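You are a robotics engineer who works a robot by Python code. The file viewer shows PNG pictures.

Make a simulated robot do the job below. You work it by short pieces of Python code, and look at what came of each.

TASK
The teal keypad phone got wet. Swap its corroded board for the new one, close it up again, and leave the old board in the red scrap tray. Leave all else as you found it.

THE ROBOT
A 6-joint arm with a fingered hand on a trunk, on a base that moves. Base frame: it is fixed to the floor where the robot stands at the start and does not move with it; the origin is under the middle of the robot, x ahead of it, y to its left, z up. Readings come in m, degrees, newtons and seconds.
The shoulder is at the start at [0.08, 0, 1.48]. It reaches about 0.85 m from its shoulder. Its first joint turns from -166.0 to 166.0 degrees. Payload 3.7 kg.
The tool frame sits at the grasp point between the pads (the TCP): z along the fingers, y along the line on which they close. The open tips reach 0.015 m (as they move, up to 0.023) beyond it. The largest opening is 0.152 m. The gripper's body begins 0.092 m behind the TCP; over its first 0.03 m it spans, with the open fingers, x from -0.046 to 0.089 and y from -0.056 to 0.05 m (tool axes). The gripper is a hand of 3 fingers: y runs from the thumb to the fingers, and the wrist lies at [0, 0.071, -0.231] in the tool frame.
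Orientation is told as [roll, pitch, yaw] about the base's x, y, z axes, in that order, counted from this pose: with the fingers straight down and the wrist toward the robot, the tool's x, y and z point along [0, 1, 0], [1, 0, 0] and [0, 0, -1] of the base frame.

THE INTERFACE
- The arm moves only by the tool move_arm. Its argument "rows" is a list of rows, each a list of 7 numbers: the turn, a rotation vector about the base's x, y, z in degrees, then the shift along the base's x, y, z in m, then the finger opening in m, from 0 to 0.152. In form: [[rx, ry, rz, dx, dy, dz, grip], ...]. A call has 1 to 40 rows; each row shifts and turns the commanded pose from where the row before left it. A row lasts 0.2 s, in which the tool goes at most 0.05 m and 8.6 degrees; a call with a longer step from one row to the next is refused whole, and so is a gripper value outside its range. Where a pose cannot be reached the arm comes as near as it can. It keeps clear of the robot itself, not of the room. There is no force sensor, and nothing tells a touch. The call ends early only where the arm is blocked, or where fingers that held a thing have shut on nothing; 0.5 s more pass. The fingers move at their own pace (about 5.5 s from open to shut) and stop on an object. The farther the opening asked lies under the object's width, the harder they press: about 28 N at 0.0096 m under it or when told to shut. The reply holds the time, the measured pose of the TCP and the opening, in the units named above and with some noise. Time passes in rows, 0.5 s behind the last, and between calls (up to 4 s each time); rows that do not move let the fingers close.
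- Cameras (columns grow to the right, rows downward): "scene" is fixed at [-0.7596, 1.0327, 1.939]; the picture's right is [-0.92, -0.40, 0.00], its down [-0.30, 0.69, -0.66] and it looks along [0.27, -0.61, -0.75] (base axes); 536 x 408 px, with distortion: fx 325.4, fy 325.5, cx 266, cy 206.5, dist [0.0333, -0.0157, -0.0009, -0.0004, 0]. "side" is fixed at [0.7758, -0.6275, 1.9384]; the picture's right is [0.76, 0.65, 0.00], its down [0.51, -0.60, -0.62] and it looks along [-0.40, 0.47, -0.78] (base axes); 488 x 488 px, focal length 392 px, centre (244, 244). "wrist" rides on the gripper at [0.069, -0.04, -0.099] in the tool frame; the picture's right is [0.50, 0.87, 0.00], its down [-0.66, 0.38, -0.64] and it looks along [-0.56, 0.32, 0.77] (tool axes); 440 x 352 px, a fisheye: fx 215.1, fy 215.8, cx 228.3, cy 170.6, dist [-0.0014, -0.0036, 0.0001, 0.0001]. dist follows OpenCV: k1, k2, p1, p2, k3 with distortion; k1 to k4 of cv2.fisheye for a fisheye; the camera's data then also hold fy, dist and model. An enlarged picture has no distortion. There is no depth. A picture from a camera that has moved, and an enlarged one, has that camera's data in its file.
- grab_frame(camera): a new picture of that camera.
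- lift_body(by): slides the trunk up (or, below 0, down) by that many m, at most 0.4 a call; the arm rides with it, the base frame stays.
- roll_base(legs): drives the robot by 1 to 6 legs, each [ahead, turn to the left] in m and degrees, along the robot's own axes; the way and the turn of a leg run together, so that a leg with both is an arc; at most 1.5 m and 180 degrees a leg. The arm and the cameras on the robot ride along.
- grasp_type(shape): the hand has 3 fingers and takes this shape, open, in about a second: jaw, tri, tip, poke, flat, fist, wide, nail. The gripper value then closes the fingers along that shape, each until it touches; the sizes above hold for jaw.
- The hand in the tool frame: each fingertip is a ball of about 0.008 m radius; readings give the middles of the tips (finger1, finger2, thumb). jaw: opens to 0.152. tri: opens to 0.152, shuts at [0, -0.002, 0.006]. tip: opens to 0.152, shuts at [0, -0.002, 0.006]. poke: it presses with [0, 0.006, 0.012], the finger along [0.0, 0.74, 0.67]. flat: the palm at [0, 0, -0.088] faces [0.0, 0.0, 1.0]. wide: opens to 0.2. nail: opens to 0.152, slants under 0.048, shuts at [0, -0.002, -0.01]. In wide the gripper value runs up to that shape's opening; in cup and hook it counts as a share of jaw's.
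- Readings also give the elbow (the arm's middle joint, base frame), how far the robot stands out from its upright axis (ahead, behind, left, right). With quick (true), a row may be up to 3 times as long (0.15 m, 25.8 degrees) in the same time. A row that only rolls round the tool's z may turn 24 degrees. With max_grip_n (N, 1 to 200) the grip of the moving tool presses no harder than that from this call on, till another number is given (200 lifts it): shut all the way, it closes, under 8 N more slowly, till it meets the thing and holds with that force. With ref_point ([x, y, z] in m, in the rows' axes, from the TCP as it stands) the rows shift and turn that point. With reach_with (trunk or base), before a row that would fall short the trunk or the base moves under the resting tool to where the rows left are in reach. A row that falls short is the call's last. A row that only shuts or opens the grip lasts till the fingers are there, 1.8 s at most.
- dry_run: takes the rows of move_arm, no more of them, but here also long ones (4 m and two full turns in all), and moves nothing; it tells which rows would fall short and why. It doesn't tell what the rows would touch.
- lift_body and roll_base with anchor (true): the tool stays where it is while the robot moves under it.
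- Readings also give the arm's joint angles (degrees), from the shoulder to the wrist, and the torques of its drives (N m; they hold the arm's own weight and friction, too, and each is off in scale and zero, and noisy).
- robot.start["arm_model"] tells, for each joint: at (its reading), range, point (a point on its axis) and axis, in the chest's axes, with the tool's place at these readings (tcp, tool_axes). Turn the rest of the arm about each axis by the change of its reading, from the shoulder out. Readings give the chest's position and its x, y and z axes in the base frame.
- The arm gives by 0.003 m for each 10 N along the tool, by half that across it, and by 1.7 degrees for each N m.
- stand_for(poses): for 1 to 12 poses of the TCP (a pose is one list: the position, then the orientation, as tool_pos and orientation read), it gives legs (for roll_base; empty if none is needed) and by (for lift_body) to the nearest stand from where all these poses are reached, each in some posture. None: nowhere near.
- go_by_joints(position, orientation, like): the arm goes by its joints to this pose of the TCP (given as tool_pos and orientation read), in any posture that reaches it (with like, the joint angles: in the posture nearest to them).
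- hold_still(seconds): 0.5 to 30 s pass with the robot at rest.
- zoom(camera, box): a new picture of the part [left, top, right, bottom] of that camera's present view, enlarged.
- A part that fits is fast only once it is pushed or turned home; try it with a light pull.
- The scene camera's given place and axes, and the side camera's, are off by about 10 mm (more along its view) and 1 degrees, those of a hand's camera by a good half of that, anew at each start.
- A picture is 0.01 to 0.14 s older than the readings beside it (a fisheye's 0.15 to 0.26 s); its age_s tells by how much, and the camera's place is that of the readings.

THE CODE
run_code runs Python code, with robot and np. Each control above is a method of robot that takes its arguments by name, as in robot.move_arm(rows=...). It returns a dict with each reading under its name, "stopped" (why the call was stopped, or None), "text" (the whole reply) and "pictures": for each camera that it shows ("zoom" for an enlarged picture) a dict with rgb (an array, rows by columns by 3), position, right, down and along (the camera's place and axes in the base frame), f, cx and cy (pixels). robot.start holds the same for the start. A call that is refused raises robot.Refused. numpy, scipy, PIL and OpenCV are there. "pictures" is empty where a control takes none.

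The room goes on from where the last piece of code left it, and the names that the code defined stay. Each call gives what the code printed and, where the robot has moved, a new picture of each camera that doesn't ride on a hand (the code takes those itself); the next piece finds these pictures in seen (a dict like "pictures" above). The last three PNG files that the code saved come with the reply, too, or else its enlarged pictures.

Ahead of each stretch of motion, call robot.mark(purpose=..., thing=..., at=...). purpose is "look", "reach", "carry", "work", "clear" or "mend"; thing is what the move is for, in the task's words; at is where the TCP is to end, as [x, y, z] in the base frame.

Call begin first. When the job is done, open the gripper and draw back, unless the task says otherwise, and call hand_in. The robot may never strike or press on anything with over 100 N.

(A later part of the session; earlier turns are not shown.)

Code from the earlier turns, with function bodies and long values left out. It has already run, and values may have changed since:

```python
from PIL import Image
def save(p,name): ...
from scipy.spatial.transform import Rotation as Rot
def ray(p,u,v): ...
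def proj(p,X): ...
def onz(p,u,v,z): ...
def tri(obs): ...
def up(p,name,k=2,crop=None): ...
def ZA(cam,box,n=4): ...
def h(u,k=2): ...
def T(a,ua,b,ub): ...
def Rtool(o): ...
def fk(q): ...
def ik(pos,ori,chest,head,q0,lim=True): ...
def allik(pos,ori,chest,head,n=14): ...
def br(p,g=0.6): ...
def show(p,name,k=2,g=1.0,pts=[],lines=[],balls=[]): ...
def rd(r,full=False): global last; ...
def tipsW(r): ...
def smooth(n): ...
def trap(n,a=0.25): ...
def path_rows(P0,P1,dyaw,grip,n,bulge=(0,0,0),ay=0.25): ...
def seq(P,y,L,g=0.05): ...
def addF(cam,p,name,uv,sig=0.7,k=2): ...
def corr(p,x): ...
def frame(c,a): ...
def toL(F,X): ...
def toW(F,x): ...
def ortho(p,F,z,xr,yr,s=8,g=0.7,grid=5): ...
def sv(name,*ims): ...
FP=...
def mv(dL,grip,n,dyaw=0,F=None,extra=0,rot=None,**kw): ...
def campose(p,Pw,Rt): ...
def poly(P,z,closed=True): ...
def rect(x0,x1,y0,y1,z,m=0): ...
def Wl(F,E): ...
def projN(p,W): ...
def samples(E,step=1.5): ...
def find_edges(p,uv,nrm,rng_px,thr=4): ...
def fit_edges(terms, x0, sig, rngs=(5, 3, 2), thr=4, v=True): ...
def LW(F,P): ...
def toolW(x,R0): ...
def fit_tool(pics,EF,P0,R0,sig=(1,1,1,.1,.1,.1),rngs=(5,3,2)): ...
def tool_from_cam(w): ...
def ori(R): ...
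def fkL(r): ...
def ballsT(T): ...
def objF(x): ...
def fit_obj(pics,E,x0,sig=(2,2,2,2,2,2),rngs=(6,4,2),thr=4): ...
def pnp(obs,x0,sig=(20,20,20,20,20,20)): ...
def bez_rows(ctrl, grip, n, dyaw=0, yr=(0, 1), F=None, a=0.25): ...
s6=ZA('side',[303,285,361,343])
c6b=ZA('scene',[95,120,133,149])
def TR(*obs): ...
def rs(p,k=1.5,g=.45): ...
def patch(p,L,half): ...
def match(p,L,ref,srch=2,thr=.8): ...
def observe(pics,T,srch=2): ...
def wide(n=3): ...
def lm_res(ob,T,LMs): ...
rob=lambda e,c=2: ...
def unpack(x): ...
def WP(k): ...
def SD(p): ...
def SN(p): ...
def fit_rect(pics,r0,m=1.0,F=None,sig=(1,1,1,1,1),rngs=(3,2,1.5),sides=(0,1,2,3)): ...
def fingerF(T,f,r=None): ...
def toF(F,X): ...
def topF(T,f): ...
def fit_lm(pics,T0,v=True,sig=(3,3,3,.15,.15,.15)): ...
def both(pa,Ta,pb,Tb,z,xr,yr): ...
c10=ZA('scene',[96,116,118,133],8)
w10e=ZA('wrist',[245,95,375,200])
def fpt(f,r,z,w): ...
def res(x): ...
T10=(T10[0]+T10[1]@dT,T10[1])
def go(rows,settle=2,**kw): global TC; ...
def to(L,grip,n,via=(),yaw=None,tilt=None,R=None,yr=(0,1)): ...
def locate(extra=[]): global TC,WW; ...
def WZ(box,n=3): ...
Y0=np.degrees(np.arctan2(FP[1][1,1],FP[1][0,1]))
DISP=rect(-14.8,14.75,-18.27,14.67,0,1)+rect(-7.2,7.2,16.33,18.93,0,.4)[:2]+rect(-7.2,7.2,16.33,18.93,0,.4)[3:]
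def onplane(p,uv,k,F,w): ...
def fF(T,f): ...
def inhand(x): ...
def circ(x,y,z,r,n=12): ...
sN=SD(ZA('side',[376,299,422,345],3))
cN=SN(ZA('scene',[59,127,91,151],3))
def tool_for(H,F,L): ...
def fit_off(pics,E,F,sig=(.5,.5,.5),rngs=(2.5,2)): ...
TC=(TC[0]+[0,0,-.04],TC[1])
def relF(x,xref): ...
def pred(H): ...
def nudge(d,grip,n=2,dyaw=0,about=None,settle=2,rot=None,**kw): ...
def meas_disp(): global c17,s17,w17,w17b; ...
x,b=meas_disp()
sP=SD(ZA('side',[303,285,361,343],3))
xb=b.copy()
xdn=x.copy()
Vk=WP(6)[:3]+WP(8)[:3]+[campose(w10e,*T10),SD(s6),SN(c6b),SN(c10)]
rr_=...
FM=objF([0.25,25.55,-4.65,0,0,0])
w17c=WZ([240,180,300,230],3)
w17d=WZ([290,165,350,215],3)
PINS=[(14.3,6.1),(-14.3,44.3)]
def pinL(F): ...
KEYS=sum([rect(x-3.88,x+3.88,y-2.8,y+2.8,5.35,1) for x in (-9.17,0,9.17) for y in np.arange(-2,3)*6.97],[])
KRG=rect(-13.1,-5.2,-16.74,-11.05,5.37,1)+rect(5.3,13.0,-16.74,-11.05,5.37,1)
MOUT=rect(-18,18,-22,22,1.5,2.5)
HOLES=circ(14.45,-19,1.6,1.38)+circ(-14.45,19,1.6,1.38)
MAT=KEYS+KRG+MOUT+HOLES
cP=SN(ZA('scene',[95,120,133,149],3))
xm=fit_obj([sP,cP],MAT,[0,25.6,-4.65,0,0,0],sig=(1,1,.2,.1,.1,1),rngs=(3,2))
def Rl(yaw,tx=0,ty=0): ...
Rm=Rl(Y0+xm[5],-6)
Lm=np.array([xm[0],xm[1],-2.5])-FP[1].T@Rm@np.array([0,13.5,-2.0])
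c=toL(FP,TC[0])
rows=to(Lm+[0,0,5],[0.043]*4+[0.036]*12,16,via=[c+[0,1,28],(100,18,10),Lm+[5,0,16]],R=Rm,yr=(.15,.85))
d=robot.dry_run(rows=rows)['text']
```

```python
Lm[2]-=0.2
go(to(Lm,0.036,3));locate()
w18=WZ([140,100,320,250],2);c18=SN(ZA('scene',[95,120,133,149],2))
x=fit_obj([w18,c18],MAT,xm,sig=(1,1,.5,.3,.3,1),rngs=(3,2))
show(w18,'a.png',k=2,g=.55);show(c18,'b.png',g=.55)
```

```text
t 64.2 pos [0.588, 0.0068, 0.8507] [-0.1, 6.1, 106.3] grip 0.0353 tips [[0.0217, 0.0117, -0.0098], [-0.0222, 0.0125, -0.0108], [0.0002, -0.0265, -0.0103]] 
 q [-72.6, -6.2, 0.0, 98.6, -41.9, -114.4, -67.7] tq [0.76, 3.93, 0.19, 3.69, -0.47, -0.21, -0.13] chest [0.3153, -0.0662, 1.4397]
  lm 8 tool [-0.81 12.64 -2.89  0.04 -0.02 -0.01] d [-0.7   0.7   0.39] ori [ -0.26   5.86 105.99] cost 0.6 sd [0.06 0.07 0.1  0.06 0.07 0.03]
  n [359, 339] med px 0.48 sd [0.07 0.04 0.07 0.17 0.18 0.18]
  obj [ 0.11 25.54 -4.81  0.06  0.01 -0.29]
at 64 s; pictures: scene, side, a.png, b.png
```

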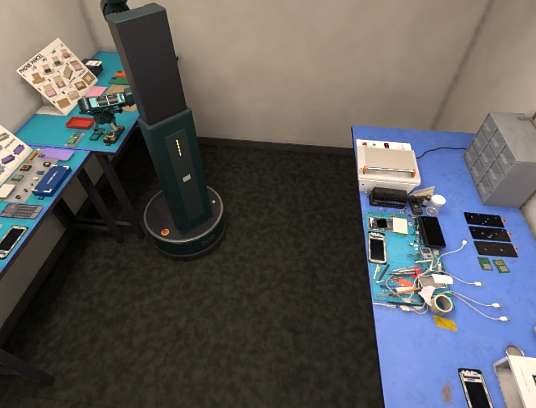

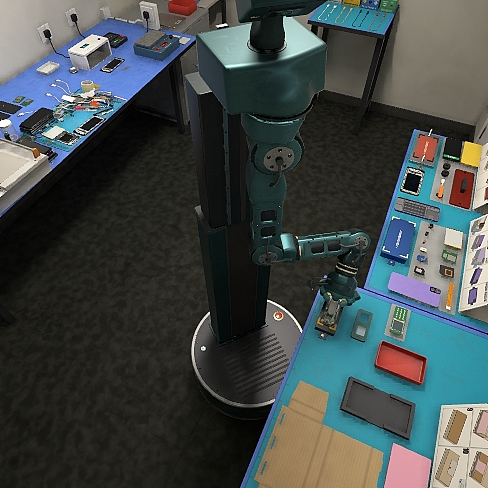

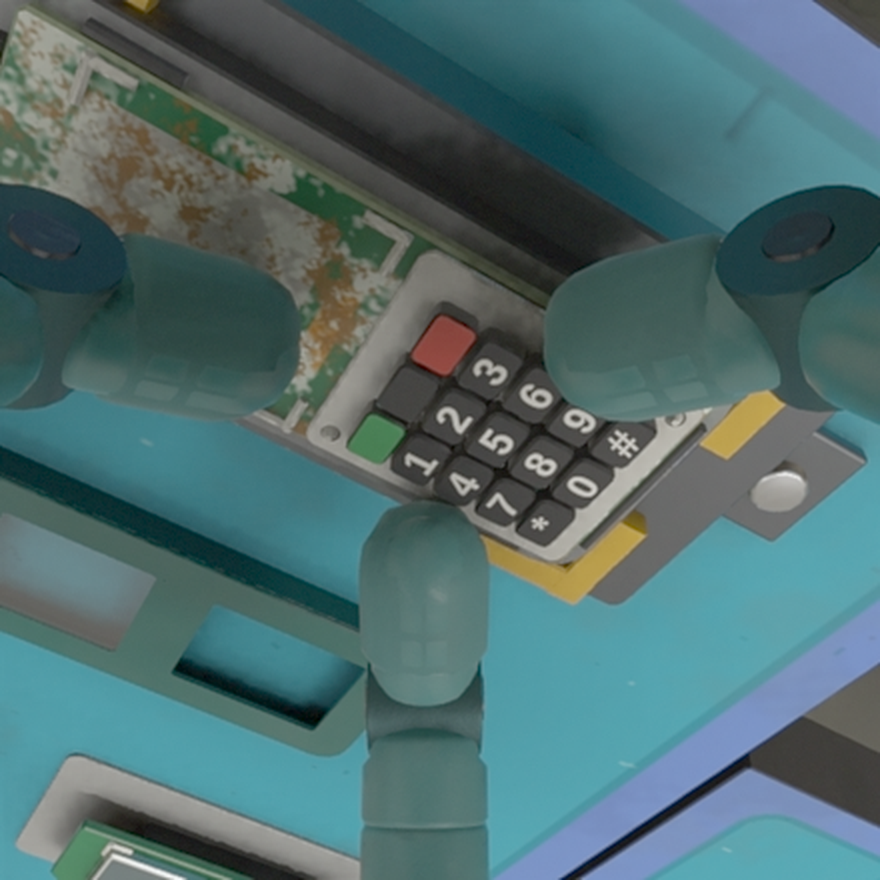

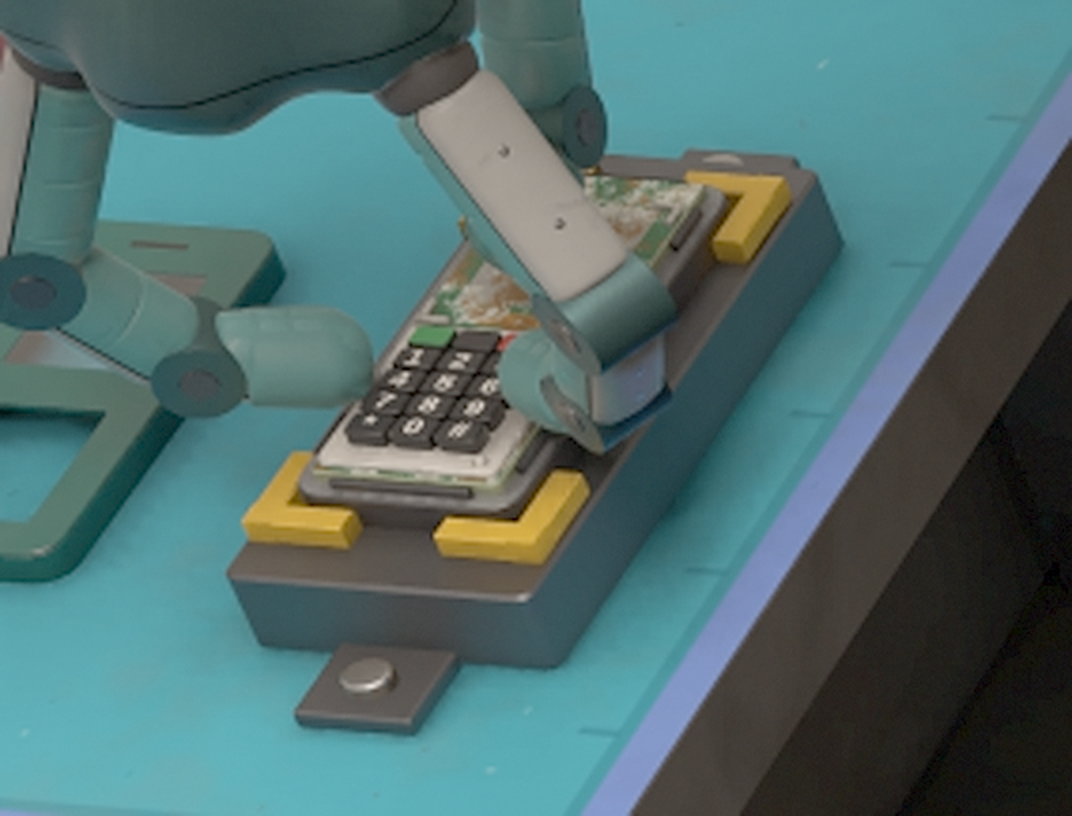

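```python
d=FP[1]@np.array([0.45,-0.4,-0.55])/1000
go([[0,0,0,*map(float,d),0.036],[0,0,0,0,0,0,0.022]],max_grip_n=5,settle=1)
w19=WZ([140,100,320,250],1);c19=SN(ZA('scene',[95,120,133,149],1));w19w=ZA('wrist',[110,40,370,260],1)
TC=fit_lm([w19,w19w],TC);w19=campose(w19,*TC)
x=fit_obj([w19,c19],MAT,xm,sig=(1,1,1,2,2,1),rngs=(4,2))
show(w19,'a.png',k=2,g=.55);show(c19,'b.png',g=.55)
```

```text
t 69.7 pos [0.5903, 0.005, 0.8511] [-0.3, 5.9, 106.1] grip 0.0292 tips [[0.0213, 0.012, -0.0093], [-0.0193, 0.0118, -0.0099], [-0.0002, -0.0209, -0.0128]] 
 q [-72.3, -6.1, 0.0, 98.5, -42.0, -114.2, -68.0] tq [0.25, 3.56, 0.15, 3.57, -0.48, -0.17, -0.08] chest [0.3152, -0.0663, 1.4397]
  lm 8 tool [ 0.49 12.09 -2.82  0.05 -0.02  0.01] d [ 0.85 -0.15  0.62] ori [ -0.28   5.82 105.99] cost 1.0 sd [0.06 0.07 0.12 0.06 0.06 0.03]
  n [340, 323] med px 0.47 sd [0.07 0.04 0.07 0.2  0.22 0.18]
  obj [ 0.06 25.59 -4.73  0.41 -0.49 -0.42]
at 72 s; pictures: scene, side, a.png, b.png
```

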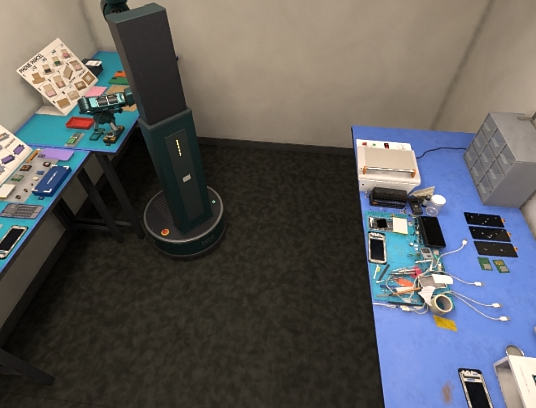

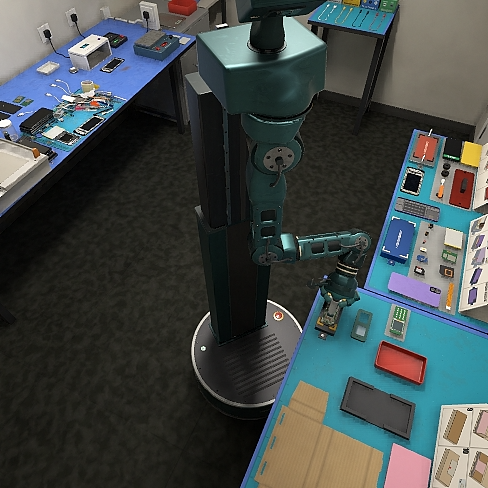

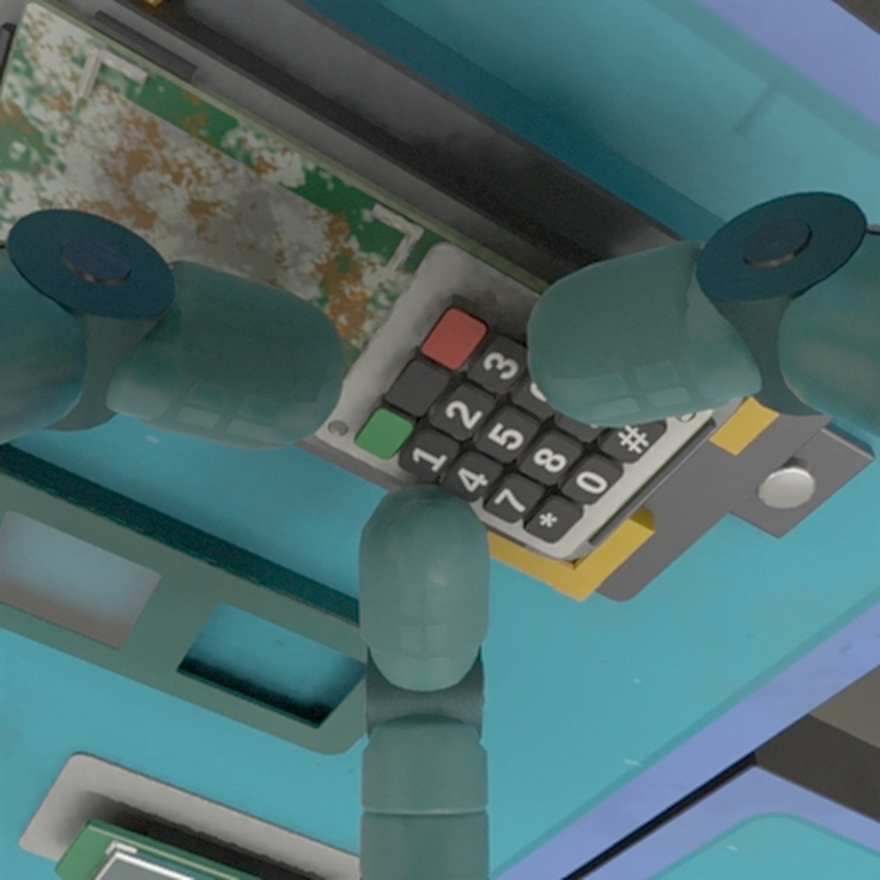

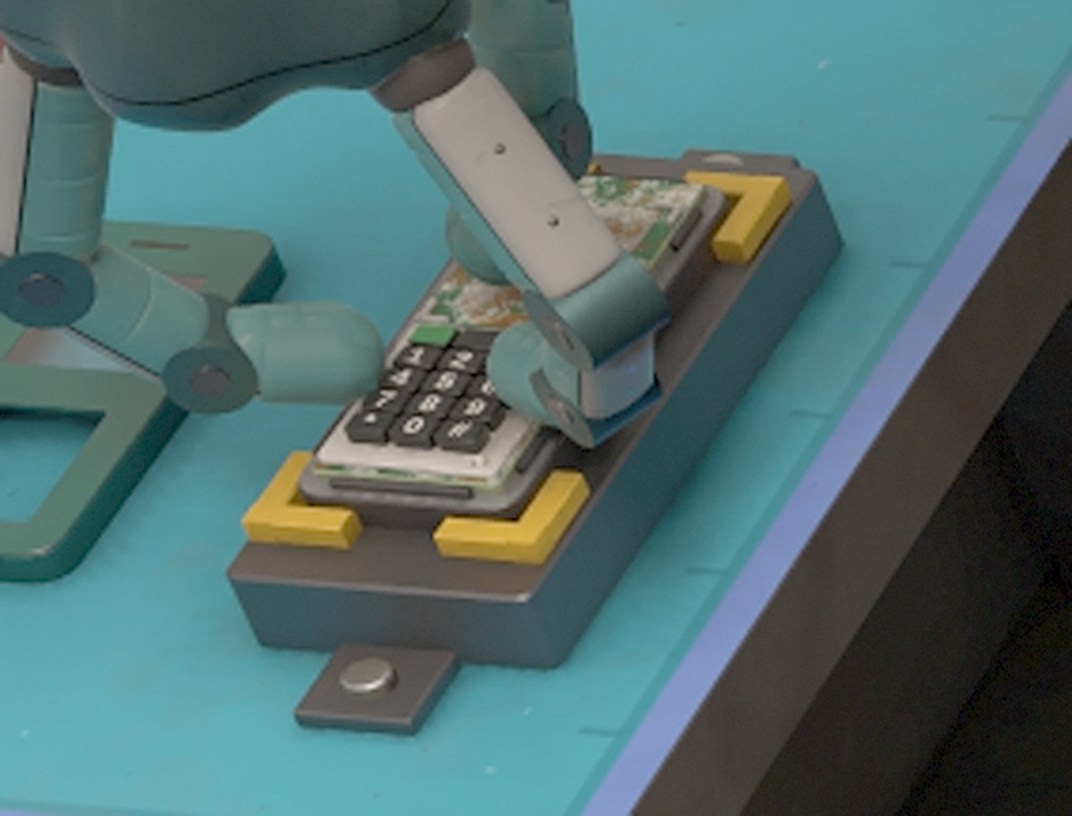

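```python
robot.mark(purpose='carry',thing="phone's key mat, onto the new board",at=toW(FP,[199.4,73,-17.5]).tolist())
c=toL(FP,TC[0])
go(to(c+[0,0,5.5],0.022,3),settle=1)
w20=WZ([140,100,320,250],1);c20=SN(ZA('scene',[95,120,133,149],1));w20w=ZA('wrist',[110,40,370,260],1)
TC=fit_lm([w20,w20w],TC);w20=campose(w20,*TC)
x2=fit_obj([w20,c20],MAT,x+[0,0,5.5,0,0,0],sig=(1,1,1,2,2,1),rngs=(5,3,2))
show(w20,'a.png',k=2,g=.55,lines=Wl(objF(x2),MOUT+KRG));show(c20,'b.png',g=.55)
```

```text
t 74.1 pos [0.5893, 0.0057, 0.8549] [-0.2, 6.0, 106.2] grip 0.0293 tips [[0.0213, 0.012, -0.0093], [-0.0193, 0.0118, -0.0099], [-0.0002, -0.0209, -0.0128]] 
 q [-72.4, -6.3, 0.0, 99.8, -42.3, -115.1, -68.7] tq [0.58, 4.28, 0.0, 3.83, -0.56, -0.27, -0.1] chest [0.3152, -0.0663, 1.4397]
  lm 8 tool [-0.11 12.14  2.15  0.01 -0.02 -0.02] d [-0.61  0.06 -0.53] ori [ -0.31   5.81 105.97] cost 0.8 sd [0.06 0.08 0.14 0.07 0.06 0.03]
  n [319, 318] med px 0.33 sd [0.07 0.04 0.07 0.2  0.23 0.18]
  obj [-0.54 25.57  0.26 -0.23 -0.78 -0.71]
at 77 s; pictures: scene, side, a.png, b.png
```

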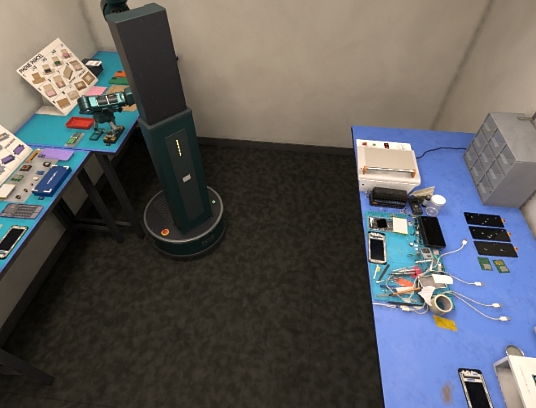

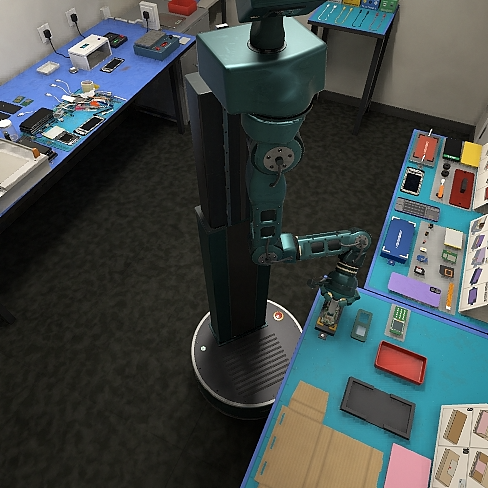

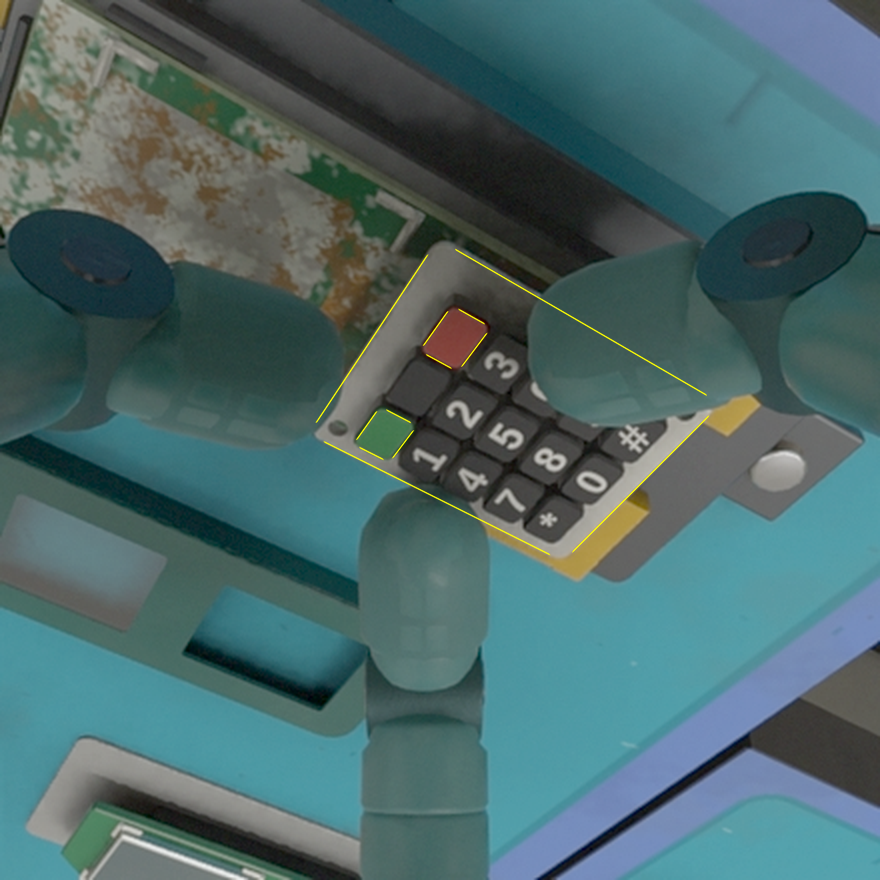

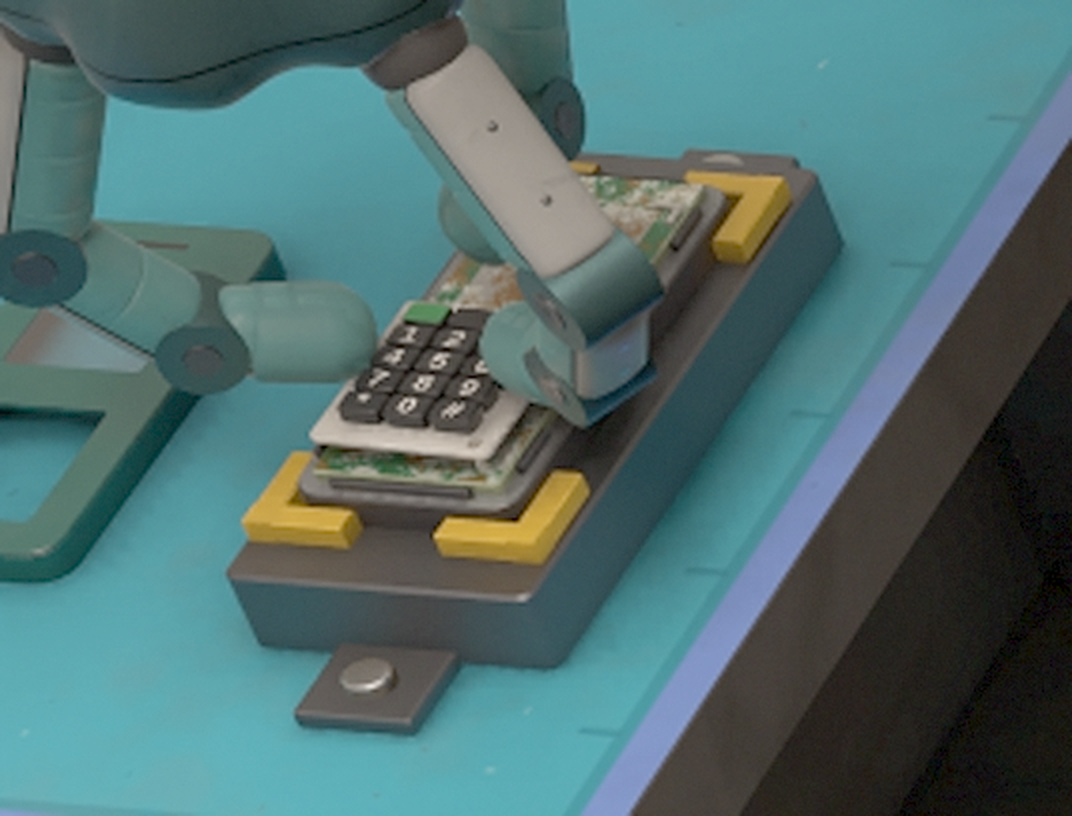

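```python
HM=inhand(x2)
Lt,Rt_=tool_for(HM,objF(xb),[-0.05,25.0,0.0]);print(Lt,ori(Rt_))
c=toL(FP,TC[0])
rows=to(Lt+[0,0,5.5],0.022,18,via=[c+[40,0,3],Lt+[-25,-8,24],Lt+[0,0,16]],R=Rt_,yr=(.2,.85))
d=robot.dry_run(rows=rows+[[0,0,0,0,0,-.007,.022]])['text'];print(d)
def meas_mat():
    global w21,w21b,c21,TC
    ws=[ZA('wrist',b_,1) for b_ in ([140,100,320,250],[150,20,310,140],[140,130,260,250],[200,150,330,270])];w21b=ZA('wrist',[190,110,310,230],1)
    c21=SN(ZA('scene',[55,120,95,150],1))
    TC=fit_lm(ws,TC);w21=campose(ws[0],*TC);w21b=campose(w21b,*TC)
    d_=fit_obj([w21,c21],DISP,xdn,sig=(1,1,.2,.1,.1,.5),rngs=(4,2));print('display moved',relF(d_,xdn))
    x=fit_obj([w21,w21b,c21],MAT,pred(HM),sig=(1,1,1,1,1,1),rngs=(5,3,2));print('rel',relF(x,xb),relF(pred(HM),xb));return x
if d.startswith('every'):
    go(rows);x=meas_mat()
    show(w21,'a.png',k=2.5,g=.55,lines=Wl(objF(x),MOUT+KRG+HOLES)+pinL(objF(xb)));show(c21,'b.png',g=.55)
```

```text
[200.0607  73.1815 -17.5521] [  0.4728   5.582  106.5992]
every row is in reach
fingertips at the last pose, as now bent (base frame): [[0.741, 0.127, 0.843], [0.78, 0.139, 0.842], [0.77, 0.102, 0.848]]
t 83.1 pos [0.7635, 0.1205, 0.8417] [0.8, 5.8, 107.0] grip 0.0293 tips [[0.0213, 0.012, -0.0093], [-0.0193, 0.0118, -0.0099], [-0.0002, -0.0209, -0.0128]] 
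 q [-65.4, 37.8, 0.0, 30.9, -40.4, -91.8, -58.5] tq [0.28, 13.06, 0.23, 3.62, -0.49, -0.37, -0.08] chest [0.3153, -0.0662, 1.4397]
  lm 9 tool [198.85  72.48 -12.3    0.05   0.12   0.13] d [-1.21 -0.7  -0.25] ori [  0.6    5.53 106.74] cost 2.0 sd [0.06 0.06 0.16 0.13 0.1  0.03]
  n [77, 85] med px 0.09 sd [0.09 0.06 0.11 0.1  0.1  0.27]
  obj [198.88  41.76 -16.46   0.05  -0.05  -0.13]
display moved [-0.05  0.04 -0.08  0.    0.    0.07]
  n [305, 318, 300] med px 0.33 sd [0.06 0.03 0.07 0.13 0.15 0.11]
  obj [198.1   85.86 -13.85  -0.09  -0.14  -0.25]
rel [-1.43 24.24  5.54 -0.09 -0.13 -0.09] [-1.29 24.29  5.27  0.05  0.12  0.13]
at 87 s; pictures: scene, side, a.png, b.png
```

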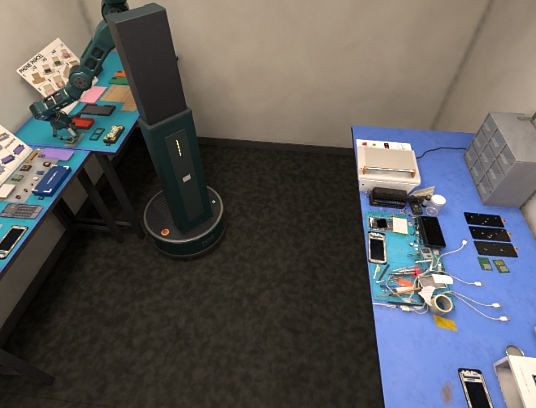

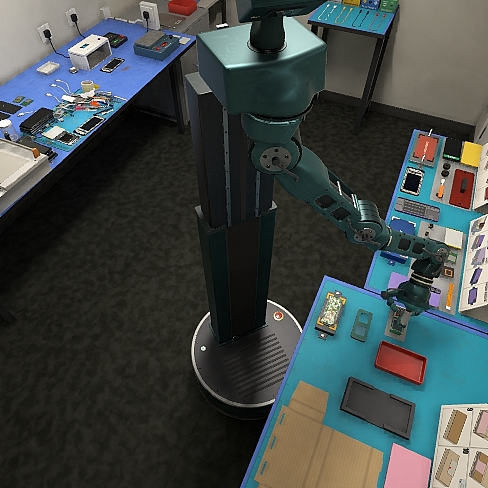

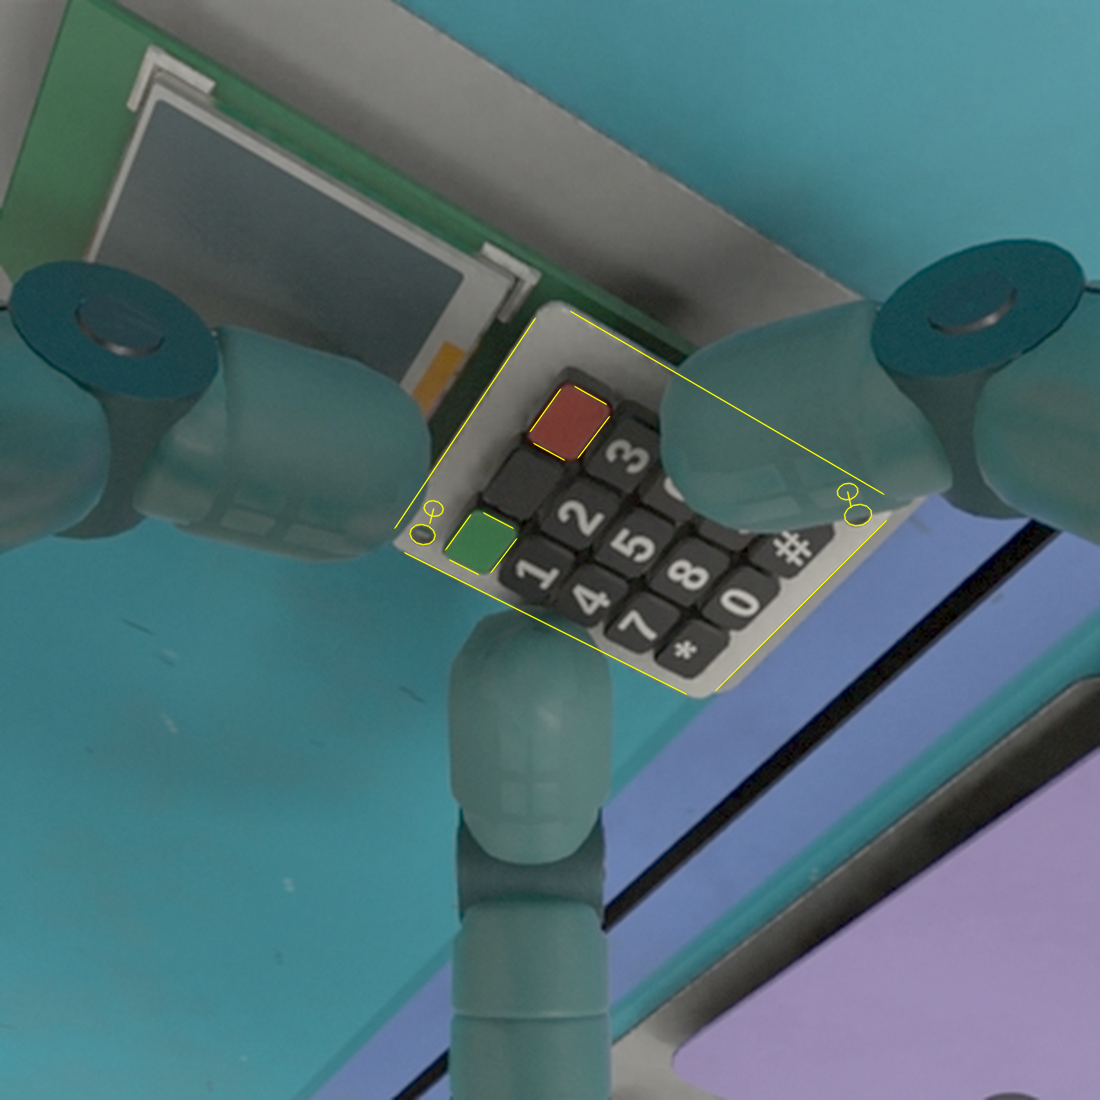

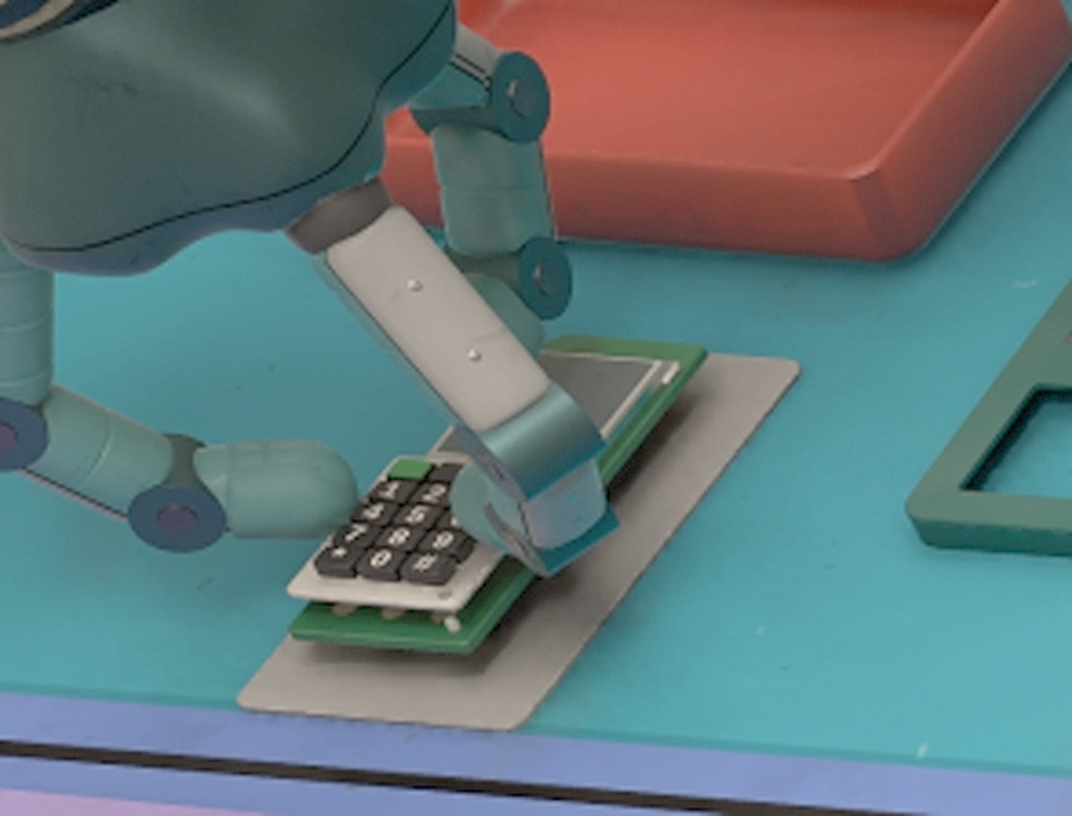

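```python
HM=inhand((x+pred(HM))/2)
nudge([1.3,0.7,-1.9],0.022,3);x=meas_mat()
show(w21b,'a.png',k=2,g=.55)
```

```text
t 90.4 pos [0.7639, 0.1213, 0.8384] [0.8, 5.8, 107.0] grip 0.0293 tips [[0.0213, 0.012, -0.0093], [-0.0193, 0.0118, -0.0099], [-0.0002, -0.0209, -0.0128]] 
 q [-65.3, 39.0, 0.0, 27.8, -40.3, -90.4, -57.3] tq [0.4, 14.13, 0.09, 3.02, -0.48, -0.29, -0.12] chest [0.3153, -0.0662, 1.4397]
  lm 9 tool [200.03  72.78 -14.42  -0.01   0.04   0.02] d [-0.12 -0.4  -0.22] ori [  0.63   5.54 106.76] cost 1.2 sd [0.05 0.06 0.15 0.13 0.1  0.03]
  n [74, 80] med px 0.12 sd [0.1  0.06 0.12 0.1  0.1  0.28]
  obj [198.85  41.73 -16.41   0.06  -0.04  -0.2 ]
display moved [-0.08 -0.   -0.02  0.01  0.01  0.  ]
  n [319, 318, 296] med px 0.31 sd [0.05 0.03 0.06 0.13 0.15 0.11]
  obj [199.25  86.15 -15.94  -0.09  -0.08  -0.2 ]
rel [-0.28 24.53  3.45 -0.09 -0.07 -0.04] [-0.18 24.57  3.28 -0.03  0.03  0.04]
at 95 s; pictures: scene, side, a.png
```

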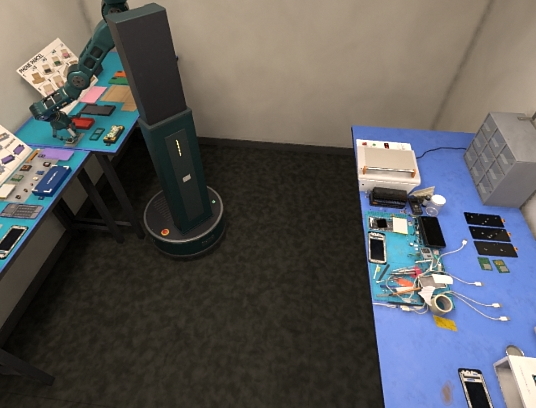

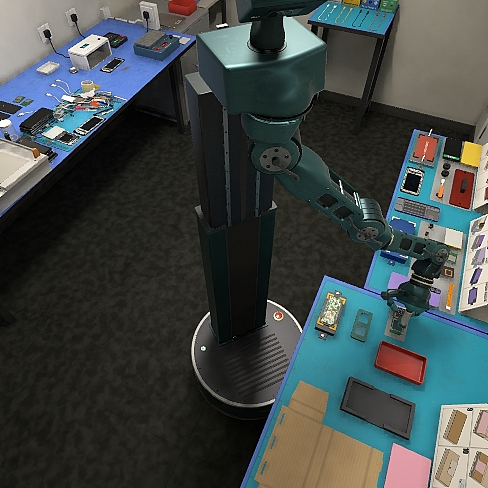

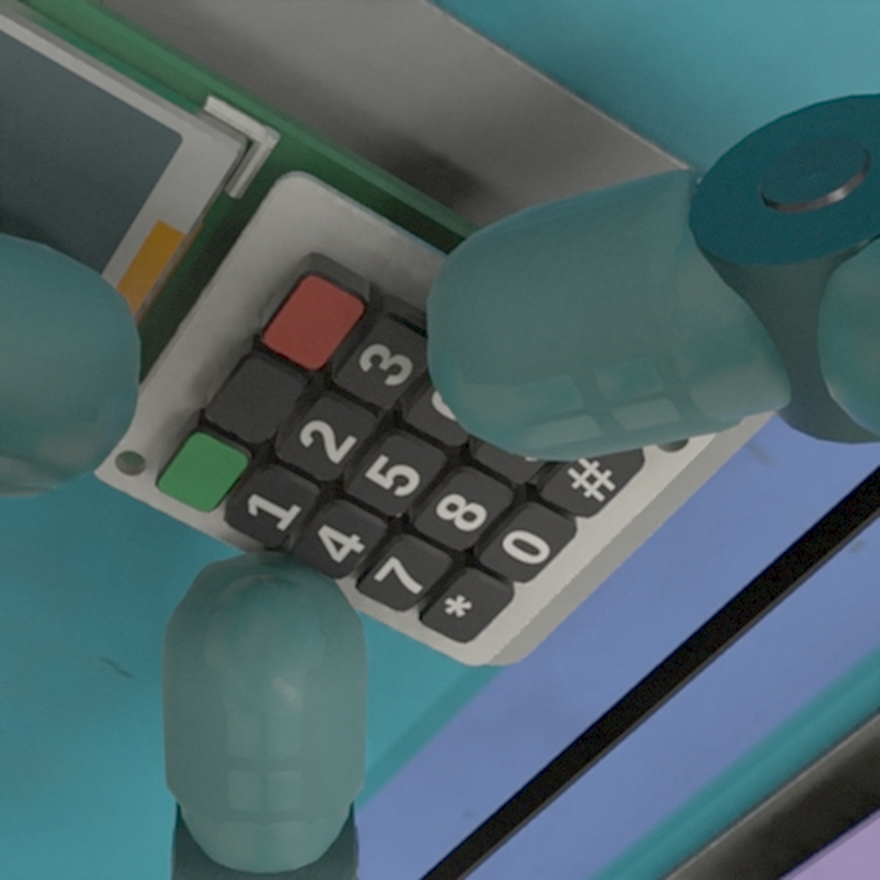

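```python
def R_(d,g): return [0,0,0,*map(float,FP[1]@np.array(d,float)/1000),g]
go([R_([0.15,0.35,-0.6],.022),R_([0,0,-0.9],.022),R_([0,0,-0.8],.022),R_([0,0,-0.5],.022)]);x=meas_mat()
show(w21b,'a.png',k=2,g=.55);show(c21,'b.png',g=.55)
```

```text
t 98.1 pos [0.765, 0.1217, 0.8365] [0.8, 5.8, 107.0] grip 0.0293 tips [[0.0213, 0.012, -0.0093], [-0.0193, 0.0118, -0.0099], [-0.0002, -0.0209, -0.0128]] 
 q [-65.4, 39.9, 0.0, 25.5, -40.3, -89.3, -56.3] tq [0.4, 14.21, 0.36, 2.52, -0.48, -0.22, -0.03] chest [0.3153, -0.0662, 1.4397]
  lm 9 tool [199.73  73.2  -16.72  -0.     0.08   0.02] d [-0.45  0.07  0.5 ] ori [  0.72   5.54 106.79] cost 1.0 sd [0.05 0.05 0.15 0.13 0.1  0.03]
  n [70, 84] med px 0.2 sd [0.1  0.07 0.13 0.1  0.1  0.28]
  obj [198.73  41.61 -16.34   0.05  -0.05  -0.11]
display moved [-0.2  -0.11  0.04  0.   -0.    0.1 ]
  n [312, 318, 304] med px 0.3 sd [0.05 0.03 0.06 0.13 0.15 0.11]
  obj [198.92  86.57 -18.26  -0.2    0.03  -0.18]
rel [-0.61 24.95  1.13 -0.2   0.03 -0.02] [-0.5  24.99  0.98 -0.03  0.12  0.06]
at 102 s; pictures: scene, side, a.png, b.png
```

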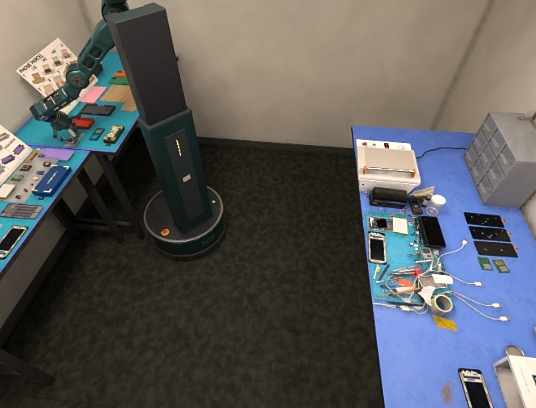

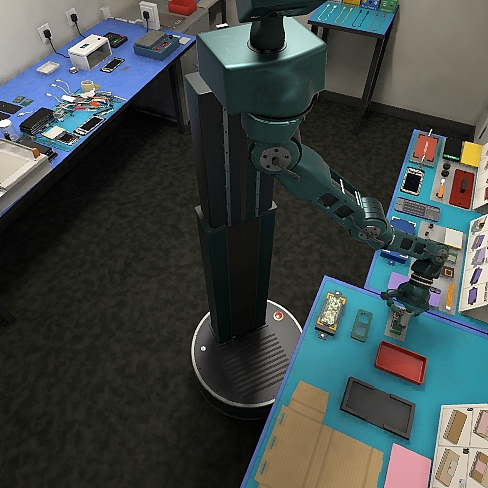

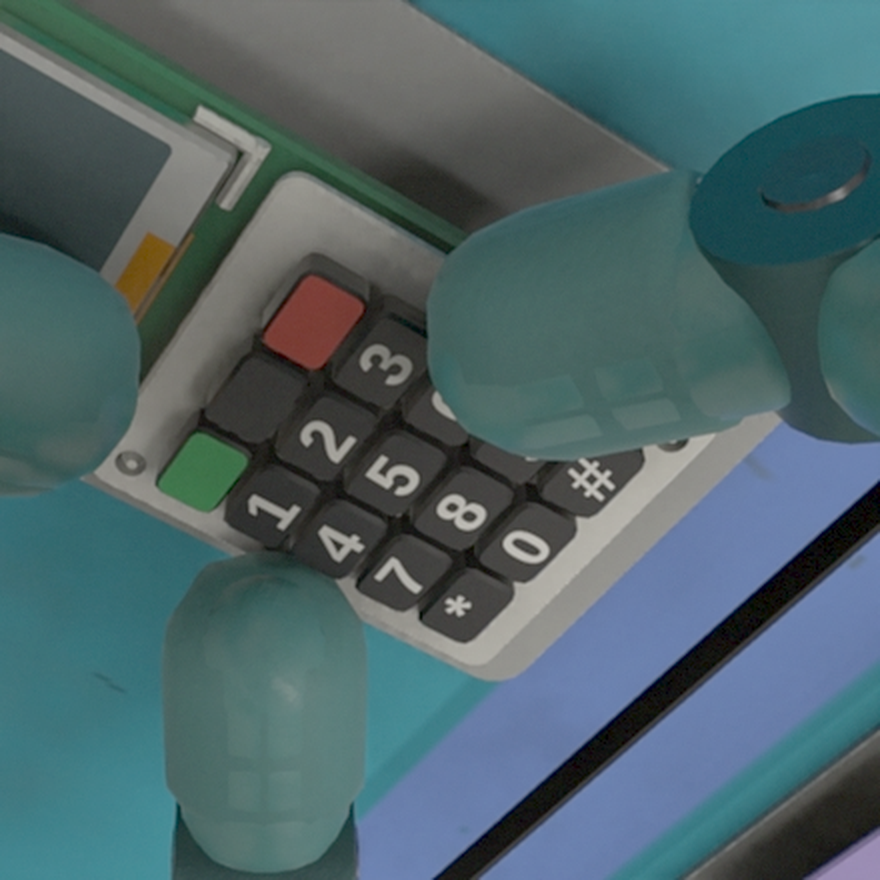

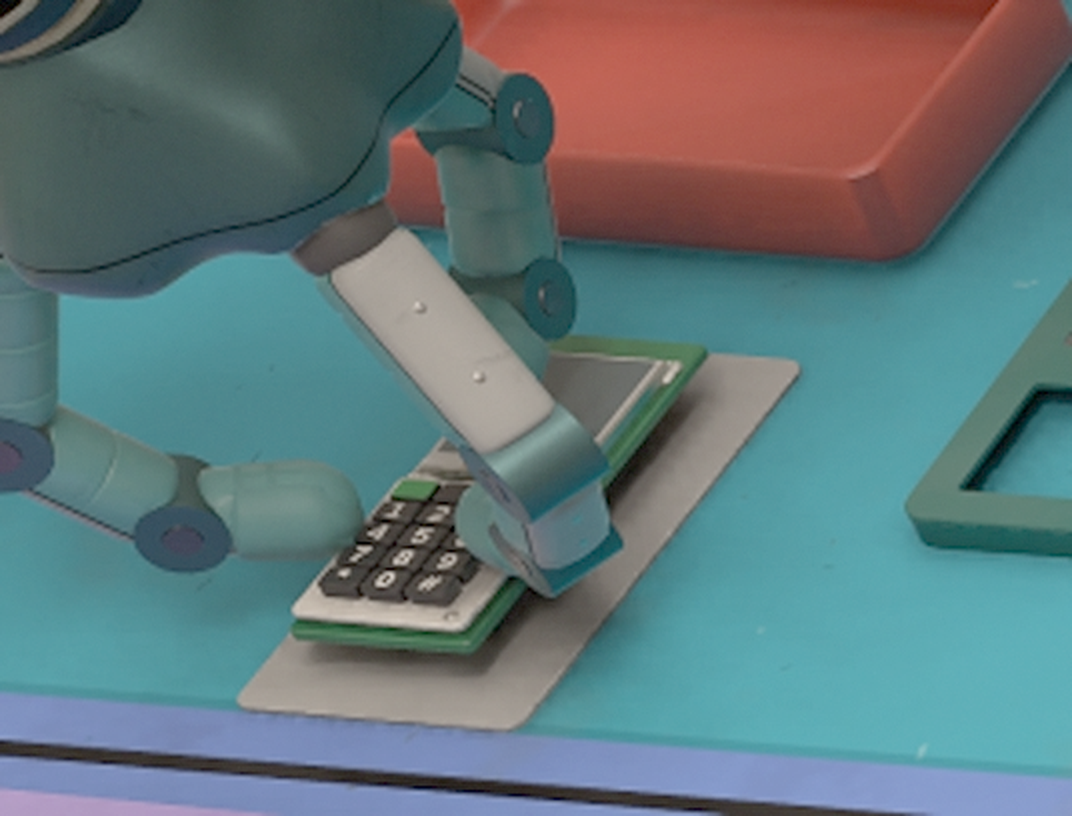

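```python
go([R_([0.1,0,-0.7],.022)],settle=0)
robot.mark(purpose='clear',thing="phone's key mat",at=(TC[0]+[0,0,.02]).tolist())
go([R_([0,0,0],.038)],settle=1)
xmn=meas_mat()
show(w21b,'a.png',k=2,g=.55)
sT=SD(ZA('side',[365,328,437,400],3));cT=SN(ZA('scene',[60,108,100,138],3))
show(sT,'b.png',g=.7);show(cT,'c.png',g=.7)
```

```text
t 104.5 pos [0.7652, 0.1218, 0.8365] [0.8, 5.8, 107.0] grip 0.0293 tips [[0.0213, 0.012, -0.0093], [-0.0193, 0.0118, -0.0099], [-0.0002, -0.0209, -0.0128]] 
 q [-65.4, 39.9, 0.0, 25.4, -40.3, -89.2, -56.3] tq [0.38, 13.95, 0.47, 2.99, -0.45, -0.32, -0.11] chest [0.3154, -0.0661, 1.4397]
t 106.6 pos [0.7652, 0.1218, 0.8365] [0.8, 5.8, 107.0] grip 0.0371 tips [[0.0231, 0.014, -0.0101], [-0.0238, 0.0143, -0.0098], [0.0001, -0.0269, -0.0103]] 
 q [-65.4, 39.9, 0.0, 25.5, -40.3, -89.3, -56.3] tq [0.48, 13.87, 0.4, 3.08, -0.44, -0.31, -0.09] chest [0.3154, -0.0661, 1.4397]
  lm 9 tool [199.69  73.2  -16.73  -0.    -0.02  -0.02] d [-0.14  0.    0.7 ] ori [  0.7    5.55 106.77] cost 0.9 sd [0.05 0.05 0.15 0.13 0.1  0.03]
  n [86, 82] med px 0.09 sd [0.09 0.05 0.11 0.1  0.1  0.25]
  obj [198.77  41.65 -16.45   0.05  -0.05  -0.05]
display moved [-0.16 -0.08 -0.07  0.01 -0.    0.15]
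  n [339, 344, 327] med px 0.29 sd [0.05 0.03 0.06 0.13 0.14 0.1 ]
  obj [199.03  86.75 -19.7   -0.36   0.2    0.17]
rel [-0.5  25.13 -0.31 -0.36  0.2   0.33] [-0.53 24.99  0.97 -0.03  0.1   0.04]
at 107 s; pictures: scene, side, a.png, b.png, c.png
```

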